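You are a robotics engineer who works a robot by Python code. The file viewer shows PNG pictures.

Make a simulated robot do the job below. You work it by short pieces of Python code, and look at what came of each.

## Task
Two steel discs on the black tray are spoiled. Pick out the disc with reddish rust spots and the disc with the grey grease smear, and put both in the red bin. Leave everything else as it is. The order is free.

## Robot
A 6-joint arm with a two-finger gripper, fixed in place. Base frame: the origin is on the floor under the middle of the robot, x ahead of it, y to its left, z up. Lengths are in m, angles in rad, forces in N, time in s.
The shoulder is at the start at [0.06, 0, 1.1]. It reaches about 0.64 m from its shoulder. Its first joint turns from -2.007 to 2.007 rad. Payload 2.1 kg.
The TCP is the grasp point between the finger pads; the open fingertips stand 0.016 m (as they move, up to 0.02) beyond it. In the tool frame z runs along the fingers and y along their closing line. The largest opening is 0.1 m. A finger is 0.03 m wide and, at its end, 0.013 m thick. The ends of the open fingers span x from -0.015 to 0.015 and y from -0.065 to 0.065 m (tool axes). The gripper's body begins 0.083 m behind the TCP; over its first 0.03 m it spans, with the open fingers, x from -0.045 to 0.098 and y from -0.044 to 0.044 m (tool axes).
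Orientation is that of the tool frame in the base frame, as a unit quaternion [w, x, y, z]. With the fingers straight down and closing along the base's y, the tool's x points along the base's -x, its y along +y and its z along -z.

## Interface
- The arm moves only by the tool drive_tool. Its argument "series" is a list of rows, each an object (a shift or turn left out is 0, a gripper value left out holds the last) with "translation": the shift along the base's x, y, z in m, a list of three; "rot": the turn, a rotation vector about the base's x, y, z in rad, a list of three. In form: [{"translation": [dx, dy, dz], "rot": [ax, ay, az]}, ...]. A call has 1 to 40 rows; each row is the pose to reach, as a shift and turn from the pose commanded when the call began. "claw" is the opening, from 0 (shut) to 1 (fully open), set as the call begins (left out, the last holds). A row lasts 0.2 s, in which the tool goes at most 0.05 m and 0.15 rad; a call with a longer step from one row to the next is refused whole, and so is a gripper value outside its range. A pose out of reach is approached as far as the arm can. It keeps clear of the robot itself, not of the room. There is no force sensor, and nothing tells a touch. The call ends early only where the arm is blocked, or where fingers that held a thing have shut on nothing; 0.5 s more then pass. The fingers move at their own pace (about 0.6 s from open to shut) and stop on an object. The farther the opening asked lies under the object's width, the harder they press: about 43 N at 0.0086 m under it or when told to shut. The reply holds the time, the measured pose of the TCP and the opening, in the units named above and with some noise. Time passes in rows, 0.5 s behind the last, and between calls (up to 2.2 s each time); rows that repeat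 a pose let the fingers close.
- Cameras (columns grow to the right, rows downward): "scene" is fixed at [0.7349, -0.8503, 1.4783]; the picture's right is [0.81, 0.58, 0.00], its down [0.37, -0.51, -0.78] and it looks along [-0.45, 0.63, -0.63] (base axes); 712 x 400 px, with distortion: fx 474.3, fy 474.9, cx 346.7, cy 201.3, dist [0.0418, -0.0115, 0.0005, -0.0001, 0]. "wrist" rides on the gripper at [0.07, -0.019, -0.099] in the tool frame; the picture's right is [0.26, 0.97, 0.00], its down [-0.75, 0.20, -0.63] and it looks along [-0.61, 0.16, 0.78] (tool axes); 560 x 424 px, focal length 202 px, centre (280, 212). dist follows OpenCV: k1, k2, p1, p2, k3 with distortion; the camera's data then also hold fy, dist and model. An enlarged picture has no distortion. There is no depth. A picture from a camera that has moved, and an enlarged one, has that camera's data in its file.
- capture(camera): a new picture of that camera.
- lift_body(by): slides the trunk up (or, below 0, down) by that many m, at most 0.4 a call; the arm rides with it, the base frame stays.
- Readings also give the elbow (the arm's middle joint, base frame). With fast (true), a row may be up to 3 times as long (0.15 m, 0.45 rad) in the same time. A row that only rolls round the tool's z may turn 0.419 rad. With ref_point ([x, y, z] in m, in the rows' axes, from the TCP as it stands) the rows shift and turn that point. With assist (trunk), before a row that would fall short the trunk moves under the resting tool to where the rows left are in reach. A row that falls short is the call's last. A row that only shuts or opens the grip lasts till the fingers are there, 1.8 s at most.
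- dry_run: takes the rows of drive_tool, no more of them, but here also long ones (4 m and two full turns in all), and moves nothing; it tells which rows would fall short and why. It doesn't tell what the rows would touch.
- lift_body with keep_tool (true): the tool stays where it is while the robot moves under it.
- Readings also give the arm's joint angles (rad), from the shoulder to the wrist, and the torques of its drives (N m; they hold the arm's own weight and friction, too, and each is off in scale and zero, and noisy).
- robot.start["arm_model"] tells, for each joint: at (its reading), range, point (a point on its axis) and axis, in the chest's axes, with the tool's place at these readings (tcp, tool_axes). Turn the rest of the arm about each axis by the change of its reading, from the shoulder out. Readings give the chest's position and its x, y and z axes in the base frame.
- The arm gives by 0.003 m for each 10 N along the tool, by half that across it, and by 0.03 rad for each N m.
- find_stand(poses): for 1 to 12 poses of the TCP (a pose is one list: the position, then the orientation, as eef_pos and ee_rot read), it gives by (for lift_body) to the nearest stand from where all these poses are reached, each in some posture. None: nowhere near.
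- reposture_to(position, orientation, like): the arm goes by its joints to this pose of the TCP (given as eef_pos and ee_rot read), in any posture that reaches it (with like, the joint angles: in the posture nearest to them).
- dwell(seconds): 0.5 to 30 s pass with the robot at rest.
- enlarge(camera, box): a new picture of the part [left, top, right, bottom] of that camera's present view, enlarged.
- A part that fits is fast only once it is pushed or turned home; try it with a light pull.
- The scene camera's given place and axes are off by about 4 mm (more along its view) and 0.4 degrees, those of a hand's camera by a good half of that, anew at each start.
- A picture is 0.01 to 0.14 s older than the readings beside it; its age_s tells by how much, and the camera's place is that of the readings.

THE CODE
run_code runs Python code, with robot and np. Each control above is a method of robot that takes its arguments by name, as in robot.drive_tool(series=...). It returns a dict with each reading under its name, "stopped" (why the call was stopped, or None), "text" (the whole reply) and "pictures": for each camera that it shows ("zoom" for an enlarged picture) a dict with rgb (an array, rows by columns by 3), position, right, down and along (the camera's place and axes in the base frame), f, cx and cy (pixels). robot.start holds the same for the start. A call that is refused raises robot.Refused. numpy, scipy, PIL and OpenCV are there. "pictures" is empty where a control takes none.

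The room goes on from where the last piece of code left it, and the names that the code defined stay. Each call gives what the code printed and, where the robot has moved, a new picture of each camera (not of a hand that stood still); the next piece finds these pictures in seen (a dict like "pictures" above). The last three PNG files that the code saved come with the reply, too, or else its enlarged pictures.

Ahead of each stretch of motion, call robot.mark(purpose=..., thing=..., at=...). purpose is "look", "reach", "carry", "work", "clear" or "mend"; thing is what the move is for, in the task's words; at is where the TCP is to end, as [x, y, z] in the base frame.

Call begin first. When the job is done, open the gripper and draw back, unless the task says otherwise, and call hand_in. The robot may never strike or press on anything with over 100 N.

Request:
begin()

```text
The code runs in /workdir/runs/start0.
t: 0.0
eef_pos: [0.3798, -0.0456, 1.1509]
ee_rot: [0.002, 0.0, 1.0, 0.0]
grip_width: 0.1
joint angles: [0.143, 0.635, 0.0, 0.492, 0.0, 2.011, -0.143]
joint torques: [0.19, -4.93, 0.08, -3.33, -0.04, 0.0, -0.03]
elbow: [0.2134, -0.0219, 1.2556]
trunk travel left (down, up): [-0.735, 0.255]
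chest position: [-0.0004, 0.0001, 1.0992]
chest axes: [[1.0, 0.0002, 0.0], [-0.0002, 1.0, -0.0001], [0.0, 0.0001, 1.0]]
at 0 s; pictures: scene, wrist
```

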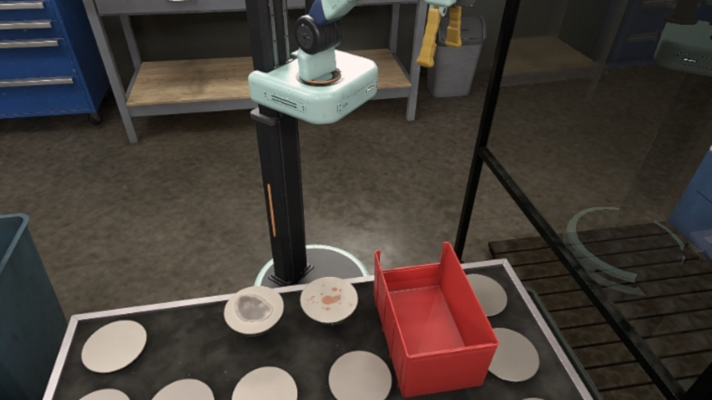

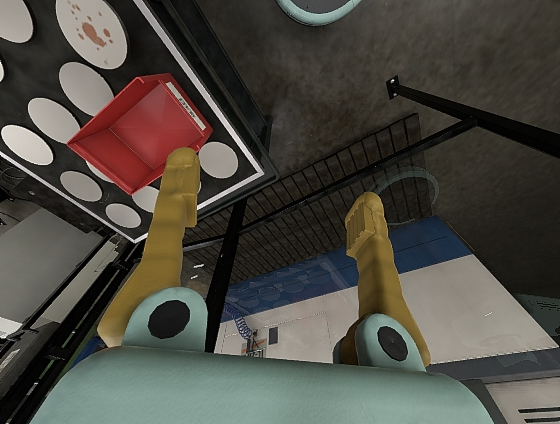

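```python
import json
print(robot.start.keys())
for k,v in robot.start.items():
    if k!='pictures': print(k, v)
for c,p in robot.start['pictures'].items():
    print(c,{k:v for k,v in p.items() if k!='rgb'})
from PIL import Image
r=robot.enlarge(camera='scene',box=[200,255,380,356])
z=r['pictures']['zoom']; print({k:v for k,v in z.items() if k!='rgb'}, z['rgb'].shape)
zs1=z
Image.fromarray(z['rgb']).save('z1.png')
r=robot.enlarge(camera='scene',box=[340,230,600,400])
z=r['pictures']['zoom']; zs2=z
Image.fromarray(z['rgb']).save('z2.png')
r=robot.enlarge(camera='wrist',box=[0,0,280,250])
z=r['pictures']['zoom']; zw1=z
Image.fromarray(z['rgb']).save('z3.png')
print({k:v for k,v in z.items() if k!='rgb'}, z['rgb'].shape)
```

```text
dict_keys(['stopped', 'text', 't', 'eef_pos', 'ee_rot', 'grip_width', 'joint angles', 'joint torques', 'elbow', 'trunk travel left (down, up)', 'chest position', 'chest axes', 'pictures', 'arm_model'])
stopped None
text t: 0.0
eef_pos: [0.3798, -0.0456, 1.1509]
ee_rot: [0.002, 0.0, 1.0, 0.0]
grip_width: 0.1
joint angles: [0.143, 0.635, 0.0, 0.492, 0.0, 2.011, -0.143]
joint torques: [0.19, -4.93, 0.08, -3.33, -0.04, 0.0, -0.03]
elbow: [0.2134, -0.0219, 1.2556]
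trunk travel left (down, up): [-0.735, 0.255]
chest position: [-0.0004, 0.0001, 1.0992]
chest axes: [[1.0, 0.0002, 0.0], [-0.0002, 1.0, -0.0001], [0.0, 0.0001, 1.0]]
t 0.0
eef_pos [0.3798, -0.0456, 1.1509]
ee_rot [0.002, 0.0, 1.0, 0.0]
grip_width 0.1
joint angles [0.143, 0.635, 0.0, 0.492, 0.0, 2.011, -0.143]
joint torques [0.19, -4.93, 0.08, -3.33, -0.04, 0.0, -0.03]
elbow [0.2134, -0.0219, 1.2556]
trunk travel left (down, up) [-0.735, 0.255]
chest position [-0.0004, 0.0001, 1.0992]
chest axes [[1.0, 0.0002, 0.0], [-0.0002, 1.0, -0.0001], [0.0, 0.0001, 1.0]]
arm_model {'at': [0.14242, 0.63617, 0.0, 0.49271, -0.00017, 2.00992, -0.14259], 'range': [[-1.95477, 1.95477], [-0.31416, 2.70526], [0.0, 0.0], [0.03491, 2.56563], [-2.86234, 2.86234], [-2.00713, 2.00713], [-3.00197, 3.00197]], 'point': [[0.06, -0.0001, -0.1], [0.06, -0.0001, 0.0], [0.0985, -0.0057, 0.0527], [0.2123, -0.022, 0.1579], [0.2573, -0.0284, 0.2126], [0.38, -0.046, 0.2713], [0.3802, -0.0461, 0.2013]], 'axis': [[0.0, 0.0001, -1.0], [0.1419, 0.9899, 0.0001], [0.0, 0.0, 0.0], [0.1419, 0.9899, 0.0001], [0.8948, -0.1283, 0.4277], [0.1419, 0.9899, 0.0], [0.0028, -0.0004, -1.0]], 'slides': [False, False, False, False, False, False, False], 'tcp': [0.3806, -0.0461, 0.0513], 'tool_axes': [[-1.0, -0.0002, -0.0028], [-0.0002, 1.0, -0.0004], [0.0028, -0.0004, -1.0]]}
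scene {'position': array([ 0.7349, -0.8503,  1.4783]), 'right': array([0.8127, 0.5827, 0.    ]), 'down': array([ 0.3661, -0.5106, -0.778 ]), 'along': array([-0.4533,  0.6322, -0.6283]), 'f': 474.3, 'cx': 346.7, 'cy': 201.3, 'fy': 474.9, 'dist': array([ 0.0418, -0.0115,  0.0005, -0.0001,  0.    ]), 'model': 'radial', 'age_s': 0.093}
wrist {'position': array([ 0.3103, -0.064 ,  1.2486]), 'right': array([-0.2588,  0.966 , -0.0021]), 'down': array([0.7482, 0.2017, 0.6321]), 'along': array([ 0.611 ,  0.162 , -0.7749]), 'f': 201.8, 'cx': 280.0, 'cy': 212.0, 'age_s': 0.074}
{'position': array([ 0.7349, -0.8503,  1.4783]), 'right': array([0.8127, 0.5827, 0.    ]), 'down': array([ 0.3661, -0.5106, -0.778 ]), 'along': array([-0.4533,  0.6322, -0.6283]), 'f': 1878.7, 'cx': 579.3, 'cy': -211.5, 'age_s': 0.093} (398, 712, 3)
{'position': array([ 0.3103, -0.064 ,  1.2486]), 'right': array([-0.2588,  0.966 , -0.0021]), 'down': array([0.7482, 0.2017, 0.6321]), 'along': array([ 0.611 ,  0.162 , -0.7749]), 'f': 342.3, 'cx': 474.9, 'cy': 359.6, 'age_s': 0.074} (424, 560, 3)
at 0 s; pictures: z1.png, z2.png, z3.png
```

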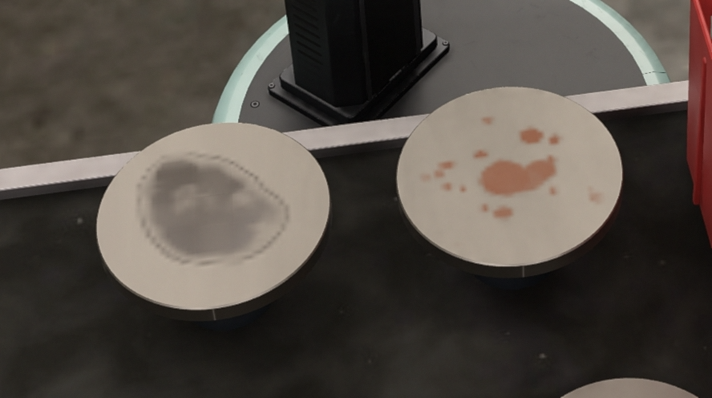

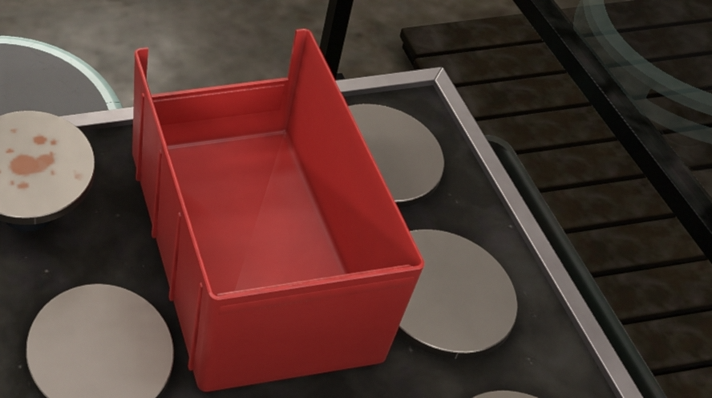

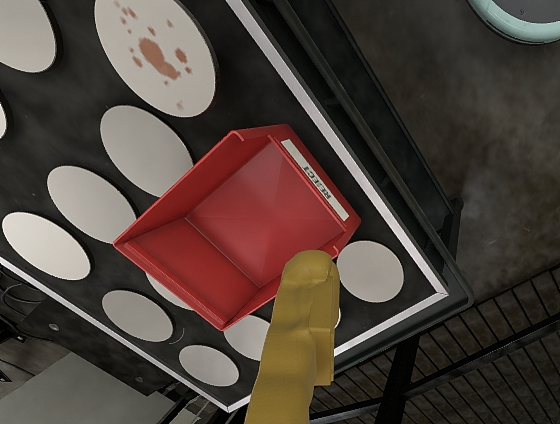

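```python
import cv2
def ray(p,u,v):
    if 'dist' in p:
        K=np.array([[p['f'],0,p['cx']],[0,p.get('fy',p['f']),p['cy']],[0,0,1]])
        x,y=cv2.undistortPoints(np.array([[[u,v]]],float),K,np.array(p['dist']))[0,0]
    else:
        x=(u-p['cx'])/p['f']; y=(v-p['cy'])/p['f']
    d=x*np.array(p['right'])+y*np.array(p['down'])+np.array(p['along'])
    return np.array(p['position']),d/np.linalg.norm(d)
def tri(*obs):
    A=np.zeros((3,3));b=np.zeros(3);R=[]
    for p,u,v in obs:
        o,d=ray(p,u,v);M=np.eye(3)-np.outer(d,d);A+=M;b+=M@o;R.append((o,M))
    X=np.linalg.solve(A,b)
    return X.round(4),[round(float(np.linalg.norm(M@(X-o))),4) for o,M in R]
def onz(p,u,v,z):
    o,d=ray(p,u,v);return o+d*(z-o[2])/d[2]
def proj(p,X):
    d=np.array(X)-p['position'];zz=d@p['along']
    return np.stack([p['cx']+p['f']*(d@p['right'])/zz,p['cy']+p['f']*(d@p['down'])/zz],-1)
print('tray corner',tri((zs2,443,69),(zw1,447,293)))
print('rust',tri((zs1,505,177),(zw1,152,52)))
print('bin back L top',tri((zs2,211,298),(zw1,114,244)))
print('bin back R top',tri((zs2,422,265),(zw1,223,330)))
print('bin front L top',tri((zs2,141,49),(zw1,236,133)))
print('bin floor front R',tri((zs2,287,131),(zw1,330,222)))
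zw2=robot.enlarge(camera='wrist',box=[40,0,146,80])['pictures']['zoom']
Image.fromarray(zw2['rgb']).save('z1.png')
zs3=robot.enlarge(camera='scene',box=[270,270,388,336])['pictures']['zoom']
Image.fromarray(zs3['rgb']).save('z2.png')
zs4=robot.enlarge(camera='scene',box=[195,280,313,346])['pictures']['zoom']
Image.fromarray(np.clip((zs4['rgb']/255.)**0.55*255,0,255).astype('uint8')).save('z3.png')
```

```text
tray corner (array([ 0.5939, -0.0404,  0.7175]), [0.0044, 0.0044])
rust (array([ 0.3718, -0.3977,  0.7711]), [0.0042, 0.0042])
bin back L top (array([ 0.5708, -0.4539,  0.8349]), [0.0047, 0.0047])
bin back R top (array([ 0.6729, -0.3484,  0.835 ]), [0.005, 0.005])
bin front L top (array([ 0.4096, -0.2894,  0.8359]), [0.0038, 0.0038])
bin floor front R (array([ 0.5154, -0.2241,  0.7467]), [0.0001, 0.0001])
at 0 s; pictures: z1.png, z2.png, z3.png
```

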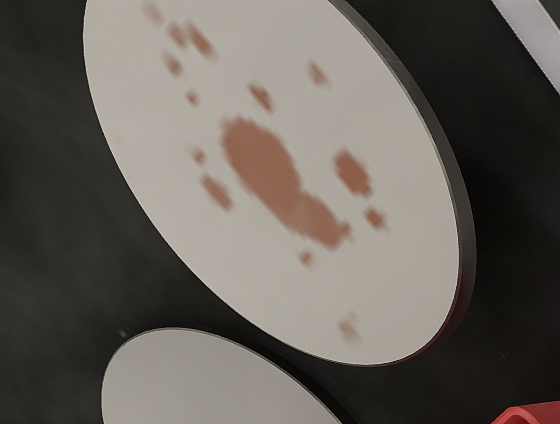

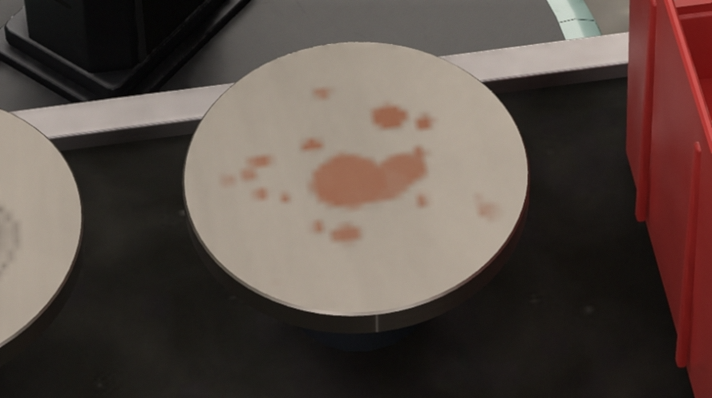

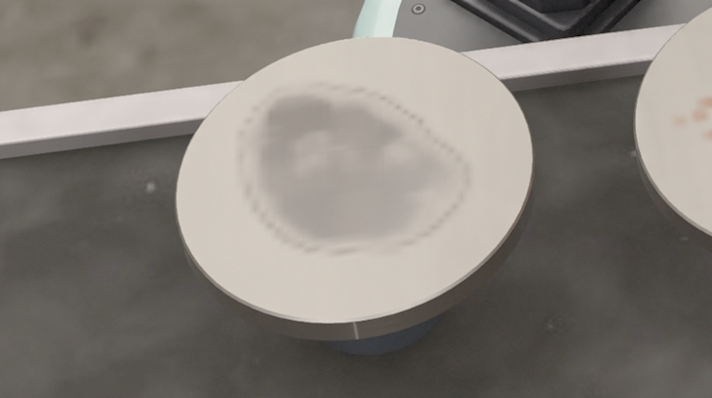

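```python
pairs=[((389,117),(352,172)),((424,122),(375,218)),((312,145),(261,97)),((321,93),(317,74)),((346,233),(217,193)),((487,208),(349,328)),((260,161),(201,41)),((422,201),(306,259)),((285,198),(191,98))]
for a,b in pairs: print(tri((zs3,*a),(zw2,*b)))
def outline(p,seed,thr=120):
    g=cv2.GaussianBlur(p['rgb'],(3,3),0).astype(int)
    m=(g[...,0]>thr).astype('uint8')
    m=cv2.morphologyEx(m,cv2.MORPH_OPEN,np.ones((5,5),'uint8'))
    n,l=cv2.connectedComponents(m)
    mm=(l==l[seed[1],seed[0]]).astype('uint8')
    c=max(cv2.findContours(mm,cv2.RETR_EXTERNAL,cv2.CHAIN_APPROX_NONE)[0],key=len)[:,0]
    return c
from scipy.optimize import least_squares
def circ(P,r0=0.055,c0=None):
    P=np.array(P)[:,:2]
    c0=P.mean(0) if c0 is None else c0
    s=least_squares(lambda q:np.linalg.norm(P-q[:2],axis=1)-q[2],[*c0,r0],loss='cauchy',f_scale=0.0005)
    return s.x.round(4),np.median(abs(s.fun)).round(5)
for nm,p,seed in [('rust',zs3,(350,280)),('grease',zs4,(350,290))]:
    c=outline(p,seed)
    c=c[(c[:,0]>170)&(c[:,0]<540)]
    for z in (0.76,0.771):
        print(nm,z,circ([onz(p,u,v,z) for u,v in c],c0=onz(p,355,175,z)[:2]))
sc=robot.enlarge(camera='scene',box=[0,0,712,400])['pictures']['zoom']
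def ortho(p,z,x0=0.1,x1=0.85,y0=-0.8,y1=0.05,res=0.001):
    xs=np.arange(x0,x1,res);ys=np.arange(y1,y0,-res)
    X,Y=np.meshgrid(xs,ys);P=np.stack([X,Y,np.full_like(X,z)],-1)
    uv=proj(p,P).astype('float32')
    im=cv2.remap(p['rgb'],uv[...,0],uv[...,1],cv2.INTER_LINEAR).copy()
    for x in np.arange(np.ceil(x0*10)/10,x1,0.1):
        i=int(round((x-x0)/res));cv2.line(im,(i,0),(i,len(ys)),(0,160,0),1);cv2.putText(im,'%.1f'%x,(i+2,12),0,0.4,(255,255,0))
    for y in np.arange(np.ceil(y0*10)/10,y1,0.1):
        j=int(round((y1-y)/res));cv2.line(im,(0,j),(len(xs),j),(0,160,0),1);cv2.putText(im,'%.1f'%y,(2,j-2),0,0.4,(255,255,0))
    return im
Image.fromarray(ortho(sc,0.7175)).save('z1.png')
Image.fromarray(ortho(robot.start['pictures']['wrist'],0.7175)).save('z2.png')
Image.fromarray(np.clip((sc['rgb']/255.)**0.6*255,0,255).astype('uint8')).resize((1424,800)).save('z3.png')
```

```text
(array([ 0.3667, -0.3697,  0.7706]), [0.0044, 0.0044])
(array([ 0.3774, -0.365 ,  0.7711]), [0.0046, 0.0046])
(array([ 0.3541, -0.3934,  0.7709]), [0.0045, 0.0045])
(array([ 0.3432, -0.3745,  0.7706]), [0.0047, 0.0047])
(array([ 0.3842, -0.4149,  0.7715]), [0.0046, 0.0046])
(array([ 0.4134, -0.3814,  0.7713]), [0.0044, 0.0044])
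(array([ 0.3446, -0.408 ,  0.7706]), [0.0045, 0.0045])
(array([ 0.3957, -0.391 ,  0.7712]), [0.0047, 0.0047])
(array([ 0.3603, -0.4152,  0.7712]), [0.0044, 0.0044])
rust 0.76 (array([ 0.3615, -0.388 ,  0.0547]), np.float64(0.00036))
rust 0.771 (array([ 0.3673, -0.3951,  0.0539]), np.float64(0.00036))
grease 0.76 (array([ 0.2614, -0.4888,  0.0548]), np.float64(0.0004))
grease 0.771 (array([ 0.2687, -0.4944,  0.054 ]), np.float64(0.00039))
at 0 s; pictures: z1.png, z2.png, z3.png
```

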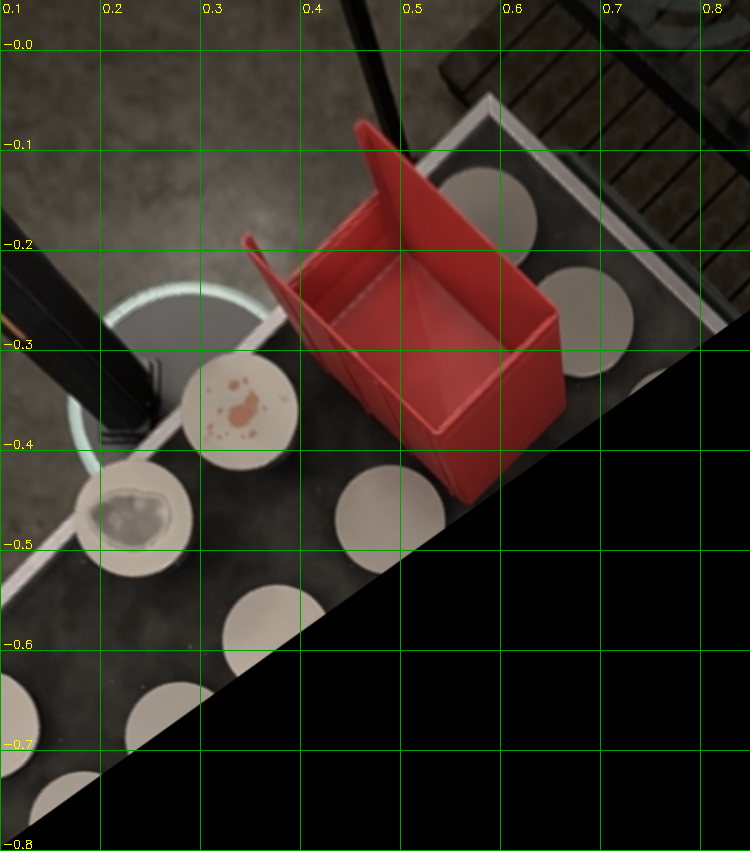

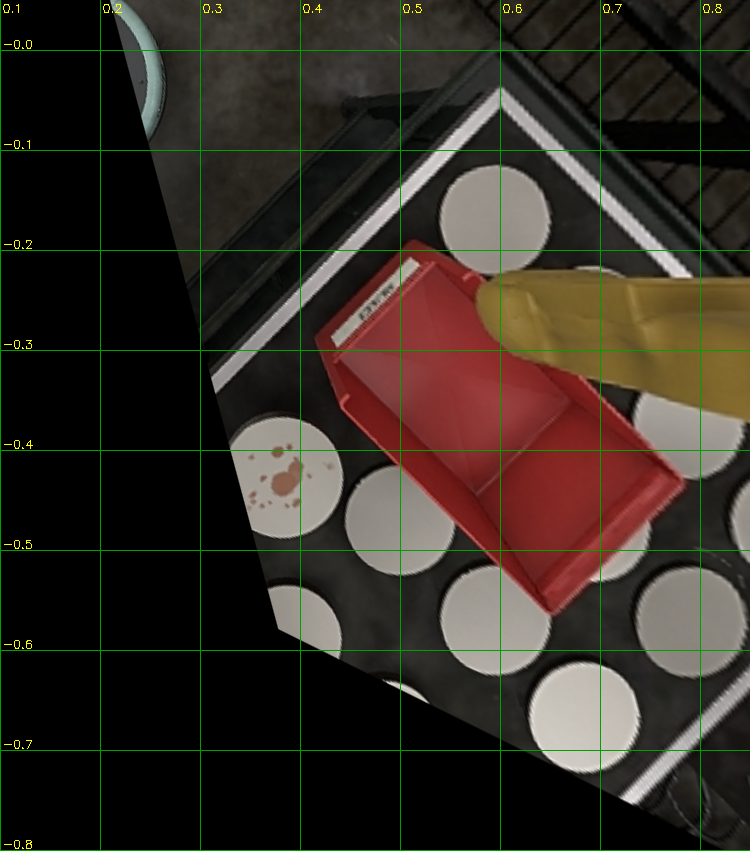

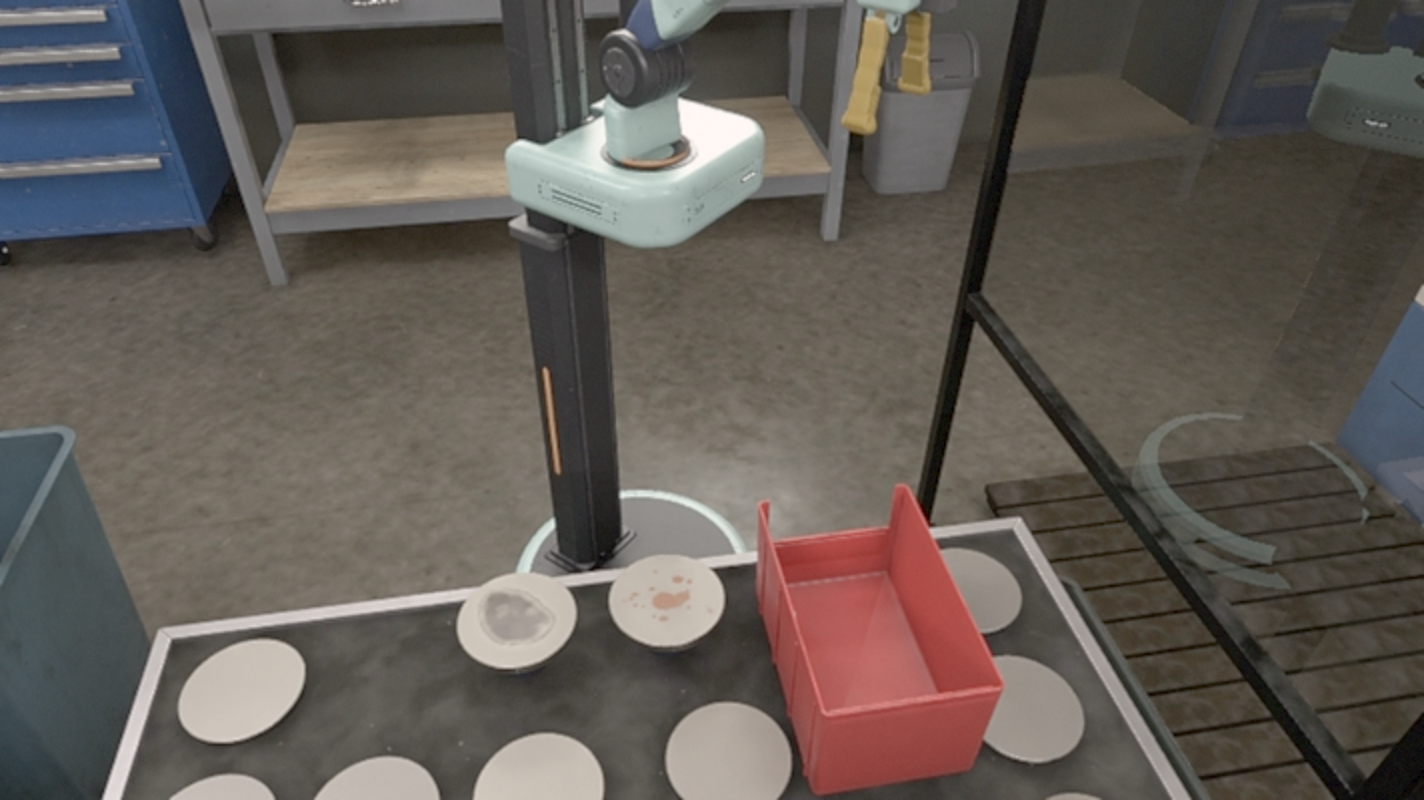

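```python
def save(p,name,g=0.7,s=1):
    im=Image.fromarray(np.clip((p['rgb']/255.)**g*255,0,255).astype('uint8'))
    if s!=1: im=im.resize((int(im.width*s),int(im.height*s)),Image.BICUBIC)
    im.save(name)
def zoom(cam,box): return robot.enlarge(camera=cam,box=box)['pictures']['zoom']
zg=zoom('scene',[370,0,510,79]);save(zg,'z1.png',s=2)
zb=zoom('wrist',[60,65,240,201]);save(zb,'z2.png',s=2)
zb2=zoom('scene',[355,235,490,311]);save(zb2,'z3.png',s=2)
```

```text
at 0 s; pictures: z1.png, z2.png, z3.png
```

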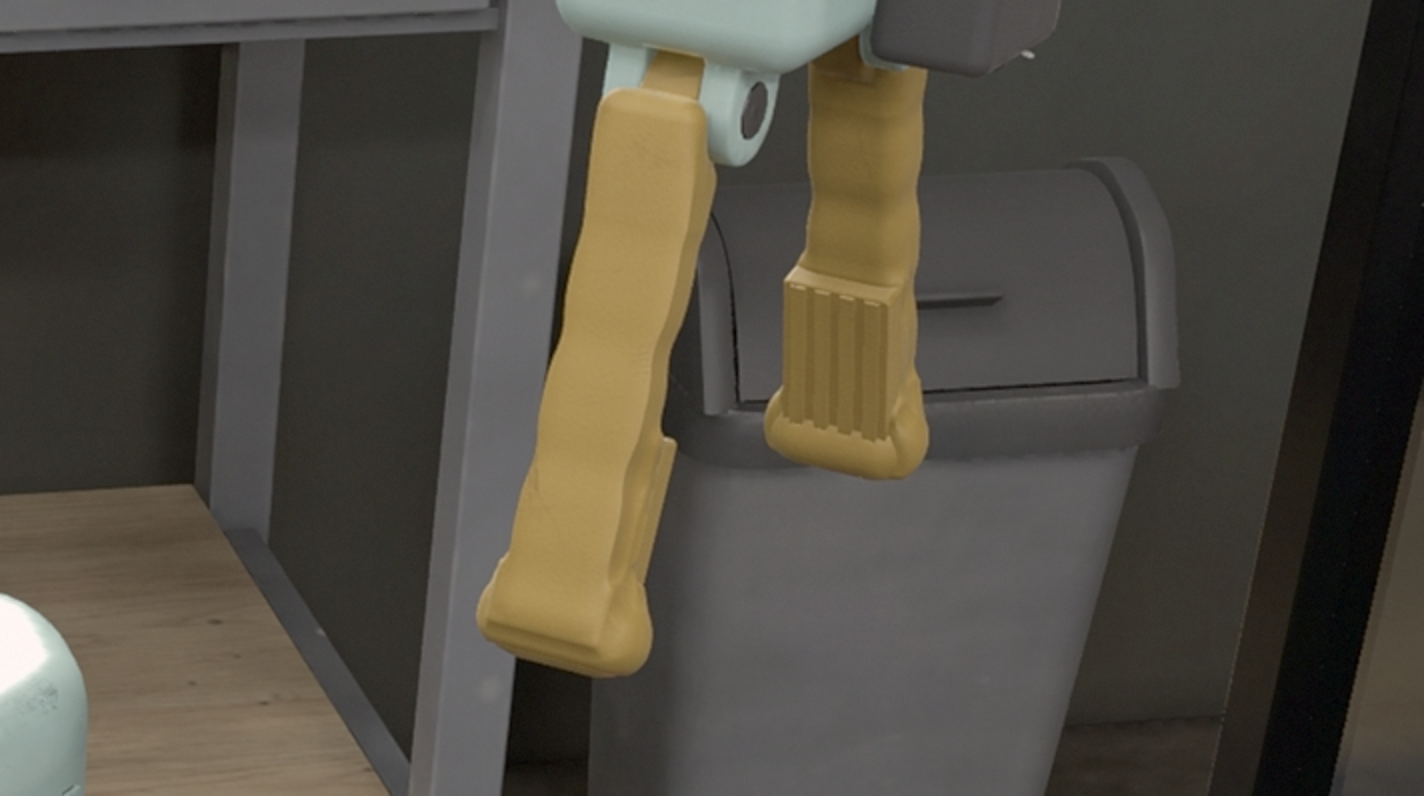

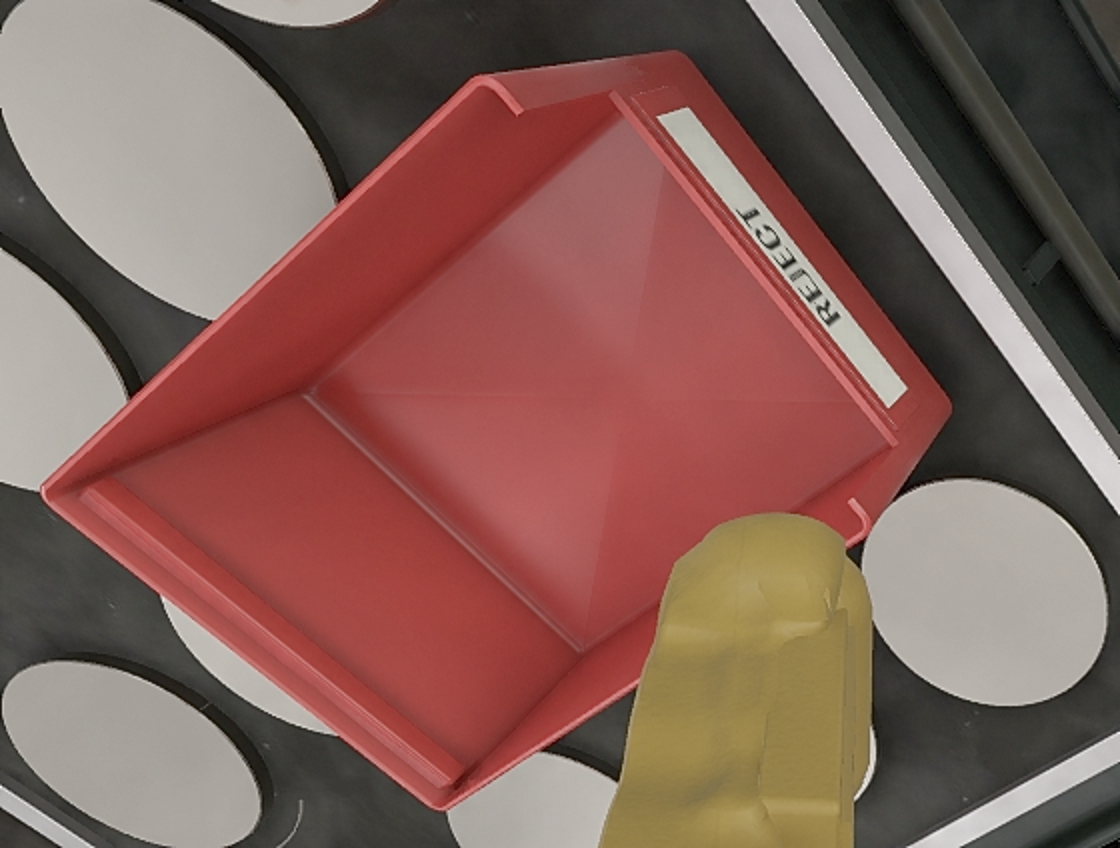

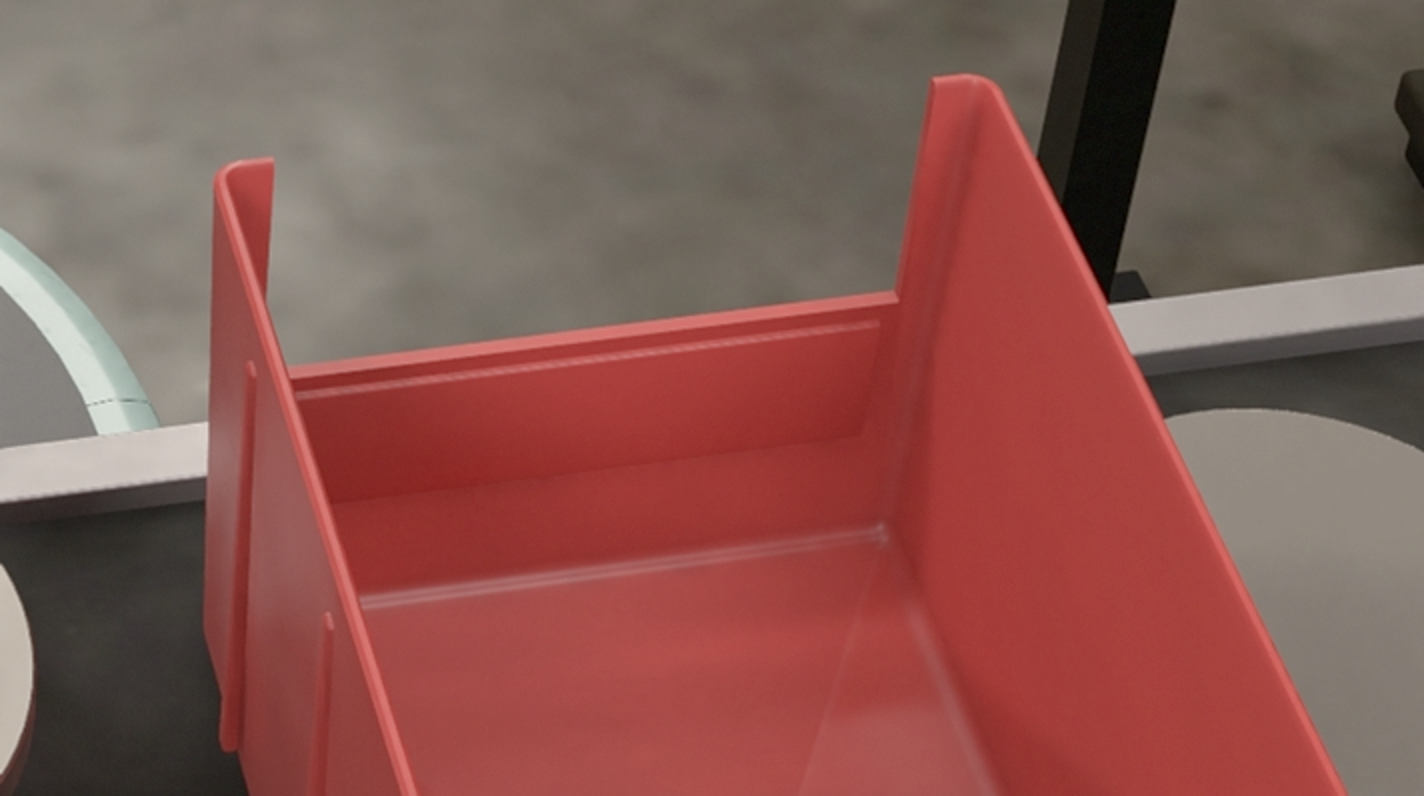

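```python
s2=np.sqrt(.5)
A=np.array([s2,-s2,0]);B=np.array([s2,s2,0]);Z=np.array([0,0,1.])
def ab(X): X=np.array(X);return np.stack([X@A,X@B,X[...,2]],-1).round(4)
def W(a,b,z): return a*A+b*B+z*Z
def T(nm,*o):
    X,e=tri(*o);print(nm,ab(X),e)
T('post L top',(zb2,273/2,158/2),(zb,521/2,112/2))
T('post R top',(zb2,932/2,78/2),(zb,852/2,500/2))
T('lip R',(zb2,896/2,297/2),(zb,895/2,444/2))
T('backL',(zs2,211,298),(zb,43/2,493/2))
T('backR',(zs2,423,265),(zb,442/2,810/2))
T('corner',(zs2,443,69),(zw1,447,293))
for z in (0.705,0.71,0.715):
    print(z,'floor corners',ab(onz(zb,310/2,393/2,z)),ab(onz(zb,582/2,650/2,z)),ab(onz(zb2,882/2,537/2,z)),'outer',ab(onz(zb,682/2,52/2,z)),ab(onz(zb,952/2,405/2,z)),ab(onz(zs2,201,391,z)),ab(onz(zs2,385,362,z)))
# flat disc near the corner (wrist) and disc behind the rust one
c=outline(zb,(490,300),110)
for z in (0.715,0.72): print(circ([ab(onz(zb,u,v,z)) for u,v in c if u>445 and 235<v<360],c0=ab(onz(zb,492,296,z))[:2]))
# thickness
top=onz(zs3,377,314,0.771);o,d=ray(zs3,377,332);t=((top-o)[:2]@d[:2])/(d[:2]@d[:2]);print('bottom edge',o+t*d)
for z in (0.707,0.71):
    print('post foot',ab(onz(zs4,368,354,z)),ab(onz(zs4,332,343,z)),ab(onz(zs4,435,322,z)),ab(onz(zs4,405,346,z)))
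    print(circ([ab(onz(zs4,u,v,z)) for u,v in [(368,354),(332,343),(435,322),(405,346),(350,352),(423,336)]],0.02))
print('rust',ab([0.3673,-0.3951,0.771]),'grease',ab([0.2687,-0.4944,0.771]))
tcp=np.array(robot.start['eef_pos'])
for y in (-0.0585,0.0585):
    print(proj(zg,tcp+[0,y,-0.016])*2, proj(zg,tcp+[0,y,-0.008])*2)
print(proj(zg,[0.3103,-0.064,1.2486])*2)
from scipy.spatial.transform import Rotation as Ro, Slerp
am=robot.start['arm_model']
def fk(q,h,pts=False):
    R=np.eye(3);t=np.zeros(3);P=[]
    for i in range(7):
        ax=np.array(am['axis'][i]);p=np.array(am['point'][i])
        P.append(R@p+t+[0,0,h])
        Ri=Ro.from_rotvec(ax*(q[i]-am['at'][i])).as_matrix()
        t=t+R@(p-Ri@p);R=R@Ri
    X=R@np.array(am['tcp'])+t+[0,0,h];RR=R@np.array(am['tool_axes']).T
    return (X,RR,np.array(P)) if pts else (X,RR)
idx=[0,1,3,4,5,6];rg=np.array(am['range'])[idx]
def ik(X,R,h,q0):
    def f(x):
        q=np.zeros(7);q[idx]=x;p,r=fk(q,h)
        return np.r_[p-X,0.2*Ro.from_matrix(r@R.T).as_rotvec()]
    s=least_squares(f,np.clip(np.array(q0)[idx],rg[:,0]+1e-4,rg[:,1]-1e-4),bounds=(rg[:,0],rg[:,1]))
    q=np.zeros(7);q[idx]=s.x;return q,np.linalg.norm(s.fun)
def ori(pitch,yaw=0,spin=0):
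    # degrees; yaw from A toward B; tool y down
    p=np.radians(pitch);y=np.radians(yaw)
    hd=np.cos(y)*A+np.sin(y)*B
    z=np.cos(p)*hd-np.sin(p)*Z;yy=-np.sin(p)*hd-np.cos(p)*Z
    return np.stack([np.cross(yy,z),yy,z],1)@Ro.from_rotvec([0,np.radians(spin),0]).as_matrix()
np.set_printoptions(suppress=True,precision=4,linewidth=150)
for h in (1.1,1.0,0.95,0.9,0.85,0.8,0.7):
    print('h',h)
    for nm,X,R in [('pre rust',W(0.45,-0.015,0.767),ori(0,0)),('rust',W(0.51,-0.015,0.767),ori(0,0)),('grease',W(0.512,-0.145,0.767),ori(0,-20)),('bin',W(0.57,0.157,0.78),ori(50,0))]:
        for q0 in ([1,1.5,0,1,0,-1,1.5],[1,1.5,0,1,0,1,1.5])[:1]:
            q,e=ik(X,R,h,q0);print('  ',nm,q.round(2),round(e,4))
```

```text
post L top [0.4933 0.0921 0.8352] [0.0048, 0.0048]
post R top [0.4919 0.2184 0.836 ] [0.0056, 0.0056]
lip R [0.4942 0.2177 0.7799] [0.0055, 0.0055]
backL [0.725  0.0827 0.8354] [0.0048, 0.0048]
backR [0.7231 0.2297 0.8361] [0.0051, 0.0051]
corner [0.4485 0.3914 0.7175] [0.0044, 0.0044]
0.705 floor corners [0.7299 0.0931 0.705 ] [0.731  0.2288 0.705 ] [0.4904 0.2199 0.705 ] outer [0.501  0.0892 0.705 ] [0.5007 0.2308 0.705 ] [0.717 0.083 0.705] [0.7172 0.2243 0.705 ]
0.71 floor corners [0.7257 0.0938 0.71  ] [0.7268 0.2283 0.71  ] [0.4945 0.2179 0.71  ] outer [0.4988 0.09   0.71  ] [0.4986 0.2303 0.71  ] [0.7196 0.082  0.71  ] [0.7198 0.2224 0.71  ]
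0.715 floor corners [0.7214 0.0946 0.715 ] [0.7225 0.2278 0.715 ] [0.4986 0.216  0.715 ] outer [0.4967 0.0908 0.715 ] [0.4964 0.2298 0.715 ] [0.7223 0.0809 0.715 ] [0.7224 0.2204 0.715 ]
(array([0.5415, 0.3022, 0.0544]), np.float64(0.0003))
(array([0.5389, 0.301 , 0.0539]), np.float64(0.0003))
bottom edge [ 0.40524788 -0.4346928   0.76225596]
post foot [ 0.5601 -0.1636  0.707 ] [ 0.5541 -0.1747  0.707 ] [ 0.5515 -0.1423  0.707 ] [ 0.559 -0.152  0.707]
(array([ 0.5394, -0.1596,  0.0211]), np.float64(0.00011))
post foot [ 0.5623 -0.1633  0.71  ] [ 0.5563 -0.1744  0.71  ] [ 0.5537 -0.1421  0.71  ] [ 0.5612 -0.1517  0.71  ]
(array([ 0.5417, -0.1593,  0.021 ]), np.float64(9e-05))
rust [ 0.5391 -0.0197  0.771 ] grease [ 0.5396 -0.1596  0.771 ]
[600.99704655 643.11610538] [605.93733831 599.380248  ]
[890.05060798 442.43584347] [896.17627368 401.12673033]
[ 424.45771131 -156.23295649]
h 1.1
   pre rust [ 1.08  2.06  0.    1.14 -0.3  -1.63 -1.59] 0.0
   rust [ 1.01  2.2   0.    0.61 -0.24 -1.24 -1.49] 0.0
   grease [ 1.19  2.28  0.    0.28 -0.06 -0.96 -1.54] 0.0111
   bin [ 0.5   1.8   0.    0.28  2.68 -0.41  2.22] 0.0052
h 1.0
   pre rust [ 1.08  1.57  0.    1.83 -0.31 -1.82 -1.65] 0.0
   rust [ 1.01  1.58  0.    1.53 -0.23 -1.54 -1.56] 0.0
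   grease [ 1.19  1.62  0.    1.32 -0.06 -1.37 -1.56] 0.0
   bin [ 0.5   1.28  0.    0.87  2.6  -0.36  2.31] 0.0
h 0.95
   pre rust [ 1.08  1.35  0.    2.06 -0.31 -1.82 -1.65] 0.0
   rust [ 1.01  1.35  0.    1.77 -0.23 -1.55 -1.57] 0.0
   grease [ 1.19  1.39  0.    1.57 -0.05 -1.39 -1.56] 0.0
   bin [ 0.5   1.13  0.    0.92  2.7  -0.45  2.19] 0.0
h 0.9
   pre rust [ 1.08  1.11  0.    2.24 -0.3  -1.77 -1.63] 0.0
   rust [ 1.01  1.13  0.    1.94 -0.23 -1.5  -1.56] 0.0
   grease [ 1.19  1.17  0.    1.75 -0.06 -1.35 -1.56] 0.0
   bin [ 0.5   1.03  0.    0.88  2.8  -0.58  2.08] 0.0
h 0.85
   pre rust [ 1.08  0.86  0.    2.38 -0.3  -1.66 -1.6 ] 0.0
   rust [ 1.01  0.91  0.    2.07 -0.23 -1.41 -1.53] 0.0
   grease [ 1.19  0.96  0.    1.87 -0.06 -1.27 -1.55] 0.0
   bin [ 0.49  0.98  0.    0.73  2.86 -0.77  2.  ] 0.0015
h 0.8
   pre rust [ 1.08  0.59  0.    2.45 -0.3  -1.48 -1.54] 0.0
   rust [ 1.01  0.69  0.    2.13 -0.24 -1.26 -1.5 ] 0.0
   grease [ 1.19  0.76  0.    1.94 -0.06 -1.13 -1.55] 0.0
   bin [ 0.48  0.98  0.    0.51  2.86 -0.97  1.97] 0.0088
h 0.7
   pre rust [ 1.08  0.11  0.    2.41 -0.36 -0.98 -1.37] 0.0
   rust [ 1.01  0.32  0.    2.09 -0.3  -0.87 -1.37] 0.0
   grease [ 1.19  0.44  0.    1.9  -0.08 -0.77 -1.51] 0.0
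   bin [ 0.46  0.88  0.    0.32  2.86 -1.15  1.91] 0.0351
at 0 s; pictures: none, as the robot has not moved
```

```python
SH=np.array([0.06,0,0])
def cyl(az,r,z,pitch,roll=0):
    # az in degrees from base x; roll 0 = tool y down
    R=ori(pitch,az+45)@Ro.from_rotvec([0,0,np.radians(roll)]).as_matrix()
    return SH+np.array([r*np.cos(np.radians(az)),r*np.sin(np.radians(az)),z]),R
def tocyl(X): d=np.array(X)-SH;return np.degrees(np.arctan2(d[1],d[0])),np.hypot(d[0],d[1]),d[2]
def q2R(q): return Ro.from_quat([q[1],q[2],q[3],q[0]]).as_matrix()
def rows(poses,X0,R0): return [{'translation':(X-X0).tolist(),'rot':Ro.from_matrix(R@R0.T).as_rotvec().tolist()} for X,R in poses]
def steps(poses,X0,R0):
    P=[(X0,R0)]+list(poses)
    return np.array([[np.linalg.norm(b[0]-a[0]),Ro.from_matrix(b[1]@a[1].T).magnitude()] for a,b in zip(P,P[1:])])
from scipy.interpolate import PchipInterpolator
def timed(keys,vmax=0.04,wmax=0.13,acc=3,dec=4):
    keys=np.array(keys,float)
    P=[cyl(*k) for k in keys];s=steps(P[1:],*P[0]);t=np.r_[0,np.cumsum(np.maximum(s[:,0]/vmax,s[:,1]/wmax))]
    f=PchipInterpolator(t,keys);tt=np.linspace(0,t[-1],400);P=[cyl(*k) for k in f(tt)]
    s=steps(P[1:],*P[0]);L=np.r_[0,np.cumsum(np.maximum(s[:,0]/vmax,s[:,1]/wmax))]
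    n=2
    while True:
        i=np.arange(n);v=np.minimum(1,np.minimum((i+.7)/acc,(n-i-.4)/dec))
        if v.sum()>=L[-1]:break
        n+=1
    u=np.cumsum(v)/v.sum()*L[-1]
    return f(np.interp(u,L,tt))
X0=np.array(robot.start['eef_pos']);R0=q2R(robot.start['ee_rot'])
az0,r0,z0=tocyl(X0)
roll0=np.degrees(Ro.from_matrix(cyl(az0,r0,z0,90)[1].T@R0).as_rotvec()[2]);print(az0,r0,roll0)
rust=np.array([0.3735,-0.395,0.767]);azr,rr,_=tocyl(rust);print(azr,rr)
H=0.98;dz=H-1.0992
K=timed([[az0,r0,z0+dz,90,roll0],[-34,0.355,0.865,42,38],[azr+2,0.385,0.78,8,5],[azr,rr-0.097,0.767,0,0]])
P=[cyl(*k) for k in K];print(len(P),steps(P,X0+[0,0,dz],R0).max(0))
q=robot.start['joint angles']
for k,(X,R) in zip(K,P):
    q,e=ik(X,R,H,q);print(ab(X),k[3:].round(),q.round(2),round(e,4))
print(robot.dry_run(series=rows(P,X0+[0,0,dz],R0))['text'])
```

```text
-8.115052241680191 0.3230346730615771 81.88483056364032
-51.56199220001846 0.5042888557166418
18 [0.0336 0.1277]
[0.3047 0.2327 1.0254] [88. 80.] [ 0.16  0.53  0.    0.73 -0.    1.86 -0.17] 0.0
[0.3138 0.2236 1.0104] [84. 77.] [ 0.2   0.38  0.    1.05 -0.    1.61 -0.23] 0.0
[0.3277 0.2086 0.987 ] [78. 71.] [ 0.26  0.25  0.    1.39 -0.    1.3  -0.33] 0.0
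[0.3418 0.1913 0.962 ] [71. 65.] [ 0.32  0.15  0.    1.68 -0.    0.99 -0.43] 0.0
[0.3547 0.1736 0.9381] [65. 59.] [ 0.39  0.09  0.    1.92 -0.    0.69 -0.54] 0.0
[0.3663 0.1559 0.9158] [58. 53.] [ 0.45  0.07  0.    2.12 -0.    0.4  -0.64] 0.0
[0.3766 0.1382 0.895 ] [52. 47.] [ 0.51  0.1   0.    2.29 -0.01  0.09 -0.74] 0.0
[0.3857 0.1208 0.876 ] [46. 42.] [ 0.56  0.18  0.    2.42  0.   -0.22 -0.85] 0.0
[0.3938 0.1038 0.8587] [40. 36.] [ 0.61  0.3   0.    2.51  0.   -0.54 -0.95] 0.0
[0.4003 0.0865 0.8427] [34. 30.] [ 0.66  0.46  0.    2.56  0.   -0.85 -1.04] 0.0
[0.4057 0.0693 0.8278] [29. 24.] [ 0.71  0.64  0.    2.57  0.   -1.14 -1.14] 0.0002
[0.4104 0.0527 0.814 ] [23. 19.] [ 0.76  0.83  0.    2.53  0.   -1.39 -1.24] 0.0
[0.4152 0.0369 0.8011] [18. 14.] [ 0.8   1.02  0.    2.46  0.   -1.59 -1.33] 0.0
[0.4208 0.0224 0.789 ] [13.  9.] [ 0.84  1.18  0.    2.35  0.   -1.75 -1.42] 0.0
[0.4271 0.0104 0.7788] [7. 5.] [ 0.87  1.32  0.    2.22  0.   -1.84 -1.49] 0.0
[0.4368 0.0024 0.7722] [3. 2.] [ 0.89  1.41  0.    2.09  0.   -1.88 -1.54] 0.0
[ 0.4443 -0.0023  0.7684] [1. 1.] [ 0.9   1.47  0.    2.    0.   -1.88 -1.56] 0.0
[ 0.447  -0.0041  0.767 ] [0. 0.] [ 0.9   1.49  0.    1.96  0.   -1.88 -1.57] 0.0
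every row is in reach
at 0 s; pictures: scene, wrist
```

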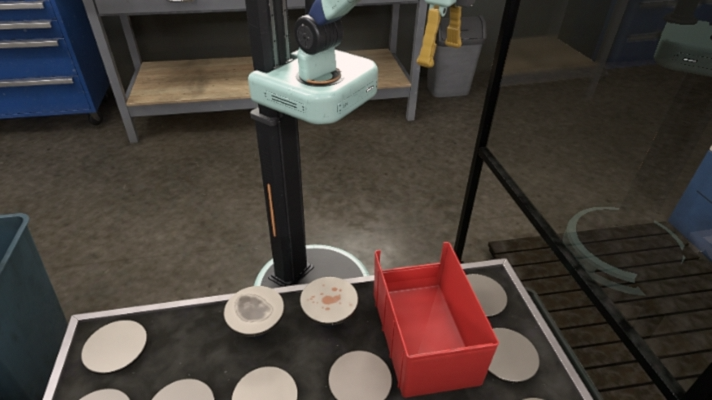

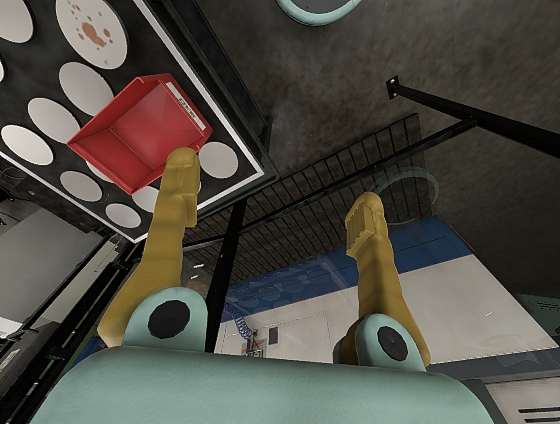

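```python
for uv in [(252,75),(325,97),(378,65)]: print('platform',onz(sc,*uv,0.99))
H=1.01;dz=H-1.0992
K=timed([[az0,r0,z0+dz,90,roll0],[-36,0.385,0.865,42,38],[azr+1.5,0.395,0.78,8,5],[azr,rr-0.097,0.767,0,0]])
P=[cyl(*k) for k in K];print(len(P),steps(P,X0+[0,0,dz],R0).max(0))
q=robot.start['joint angles']
for k,(X,R) in zip(K,P):
    q,e=ik(X,R,H,q);print(ab(X),k[3:].round(),q.round(2),round(e,4))
print(fk(q,H,True)[2])
print(robot.dry_run(series=rows(P,X0+[0,0,dz],R0))['text'])
```

```text
platform [-0.0936 -0.1063  0.99  ]
platform [ 0.1219 -0.0947  0.99  ]
platform [0.1221 0.1216 0.99  ]
18 [0.0397 0.129 ]
[0.3061 0.2334 1.0547] [89. 81.] [ 0.16  0.54  0.    0.7  -0.    1.87 -0.16] 0.0
[0.3187 0.2259 1.0376] [85. 77.] [ 0.2   0.42  0.    1.   -0.    1.63 -0.22] 0.0
[0.3382 0.2125 1.0108] [79. 72.] [ 0.26  0.32  0.    1.31 -0.    1.32 -0.31] 0.0
[0.3588 0.1956 0.9814] [72. 66.] [ 0.33  0.25  0.    1.59 -0.    1.   -0.42] 0.0
[0.378  0.1765 0.9524] [66. 60.] [ 0.4   0.22  0.    1.81 -0.    0.68 -0.52] 0.0
[0.3945 0.1564 0.9252] [59. 54.] [ 0.47  0.24  0.    2.   -0.    0.36 -0.63] 0.0
[0.4078 0.1361 0.9006] [53. 48.] [ 0.53  0.29  0.    2.15 -0.01  0.04 -0.72] 0.0
[0.4177 0.1163 0.8788] [46. 42.] [ 0.59  0.38  0.    2.27  0.   -0.27 -0.84] 0.0
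[0.4242 0.0975 0.86  ] [40. 36.] [ 0.64  0.5   0.    2.35  0.   -0.58 -0.94] 0.0
[0.4283 0.0791 0.8432] [35. 31.] [ 0.69  0.65  0.    2.39  0.   -0.87 -1.04] 0.0
[0.4308 0.0614 0.828 ] [29. 25.] [ 0.74  0.81  0.    2.39  0.   -1.13 -1.14] 0.0
[0.4322 0.0448 0.8141] [24. 19.] [ 0.78  0.98  0.    2.36  0.   -1.36 -1.24] 0.0
[0.4332 0.0298 0.8013] [18. 14.] [ 0.82  1.15  0.    2.29  0.   -1.55 -1.33] 0.0
[0.4343 0.0167 0.7894] [13.  9.] [ 0.85  1.31  0.    2.18  0.   -1.7  -1.42] 0.0
[0.4361 0.0067 0.7791] [7. 5.] [ 0.88  1.45  0.    2.06  0.   -1.8  -1.49] 0.0
[0.4412 0.0006 0.7723] [3. 2.] [ 0.89  1.54  0.    1.93  0.   -1.84 -1.54] 0.0
[ 0.4455 -0.0029  0.7684] [1. 1.] [ 0.9   1.6   0.    1.85  0.   -1.86 -1.56] 0.0
[ 0.447  -0.0041  0.767 ] [-0.  0.] [ 0.9   1.62  0.    1.81  0.   -1.86 -1.57] 0.0
[[ 0.06   -0.0001  0.91  ]
 [ 0.06   -0.0001  1.01  ]
 [ 0.1007 -0.0514  1.0066]
 [ 0.1947 -0.1697  0.9688]
 [ 0.2011 -0.1776  0.8984]
 [ 0.1765 -0.1466  0.767 ]
 [ 0.22   -0.2015  0.7671]]
every row is in reach
at 0 s; pictures: scene, wrist
```

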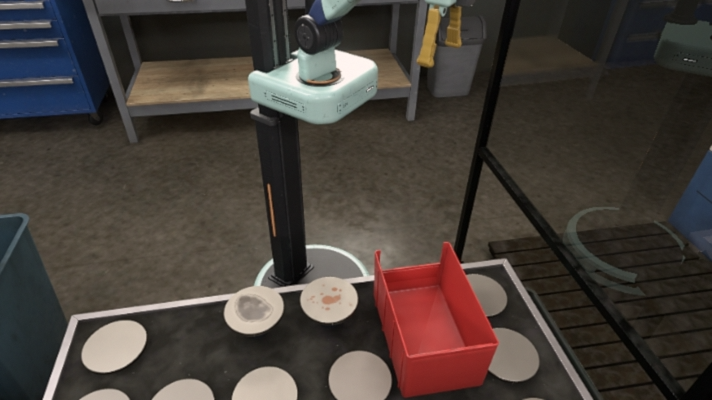

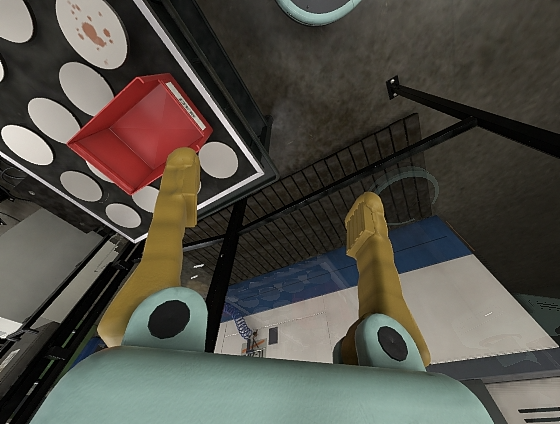

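```python
def show(r):
    print({k:r[k] for k in ('stopped','t','eef_pos','ee_rot','grip_width','joint angles','joint torques','chest position')}); print('ab',ab(r['eef_pos']),'cyl',np.round(tocyl(r['eef_pos']),4))
robot.mark(purpose='reach',thing='disc with reddish rust spots',at=cyl(azr,rr-0.046,0.767,0)[0].round(4).tolist())
r=robot.lift_body(by=-0.09);show(r)
Xc=np.array(r['eef_pos']);Rc=q2R(r['ee_rot'])
r=robot.drive_tool(series=rows(P,Xc,Rc),claw=0.42);show(r);print(r['text'])
cur=K[-1].copy();print(P[-1][0],Ro.from_matrix(q2R(r['ee_rot'])@P[-1][1].T).as_rotvec())
```

```text
{'stopped': None, 't': 1.7, 'eef_pos': [0.3806, -0.0455, 1.0617], 'ee_rot': [0.002, 0.0, 1.0, 0.0], 'grip_width': 0.1, 'joint angles': [0.141, 0.635, 0.0, 0.494, 0.0, 2.009, -0.141], 'joint torques': [0.22, -4.63, 0.08, -3.04, -0.01, -0.07, -0.05], 'chest position': [-0.0002, 0.0006, 1.0104]}
ab [0.3013 0.237  1.0617] cyl [-8.0776  0.3238  1.0617]
{'stopped': None, 't': 5.7, 'eef_pos': [0.3137, -0.3194, 0.7661], 'ee_rot': [-0.233, 0.233, -0.667, 0.668], 'grip_width': 0.0425, 'joint angles': [0.901, 1.627, 0.0, 1.803, -0.002, -1.861, -1.571], 'joint torques': [0.58, -5.17, -0.02, -1.49, -0.14, -0.93, -0.03], 'chest position': [-0.0002, 0.0006, 1.0104]}
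ab [ 0.4477 -0.004   0.7661] cyl [-51.5398   0.4079   0.7661]
t: 5.7
eef_pos: [0.3137, -0.3194, 0.7661]
ee_rot: [-0.233, 0.233, -0.667, 0.668]
grip_width: 0.0425
joint angles: [0.901, 1.627, 0.0, 1.803, -0.002, -1.861, -1.571]
joint torques: [0.58, -5.17, -0.02, -1.49, -0.14, -0.93, -0.03]
elbow: [0.1953, -0.1695, 0.9671]
joints allow a turn about the tool's z of: [4.538, -1.396]
trunk travel left (down, up): [-0.645, 0.345]
chest position: [-0.0002, 0.0006, 1.0104]
chest axes: [[1.0, 0.0, 0.0001], [0.0, 1.0, 0.0], [-0.0001, 0.0, 1.0]]
[ 0.3132 -0.319   0.767 ] [-0.0013 -0.0005  0.0008]
at 6 s; pictures: scene, wrist
```

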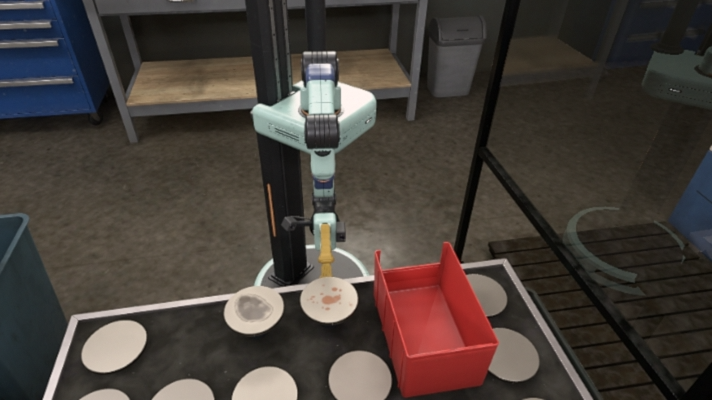

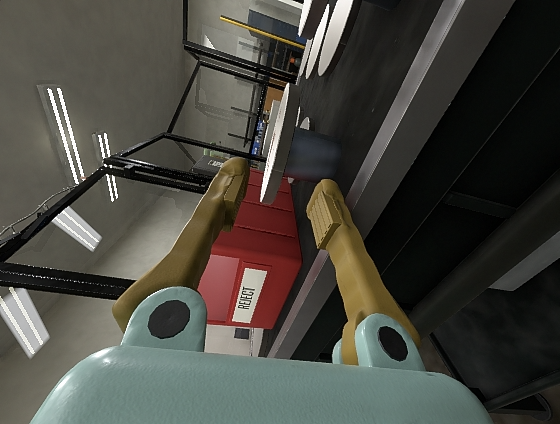

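```python
zw=zoom('wrist',[170,70,400,244]);zs=zoom('scene',[240,195,440,335])
def ring(c,r,n=120): t=np.linspace(0,2*np.pi,n);return np.array(c)+r*np.stack([np.cos(t),np.sin(t),0*t],1)
def over(p,curves,name,s=2,g=0.7):
    im=cv2.resize(np.clip((p['rgb']/255.)**g*255,0,255).astype('uint8'),None,fx=s,fy=s,interpolation=cv2.INTER_CUBIC)
    for C,col in curves:
        for u,v in np.atleast_2d(proj(p,C)): cv2.circle(im,(int(round(u*s)),int(round(v*s))),1,col,-1)
    Image.fromarray(im).save(name)
c=rust
Xt,Rt=np.array(r['eef_pos']),q2R(r['ee_rot'])
axis=np.array([Xt+Rt[:,2]*t for t in np.arange(-0.2,0.021,0.01)])
cur_=[(ring([c[0],c[1],0.771],0.054),(0,255,0)),(ring([c[0],c[1],0.763],0.054),(255,255,0)),(ring([c[0],c[1],0.708],0.021,40),(0,255,255)),(axis,(255,0,255))]
over(zw,cur_,'z1.png');over(zs,cur_,'z2.png');save(zw,'z3.png',s=2)
```

```text
at 6 s; pictures: z1.png, z2.png, z3.png
```

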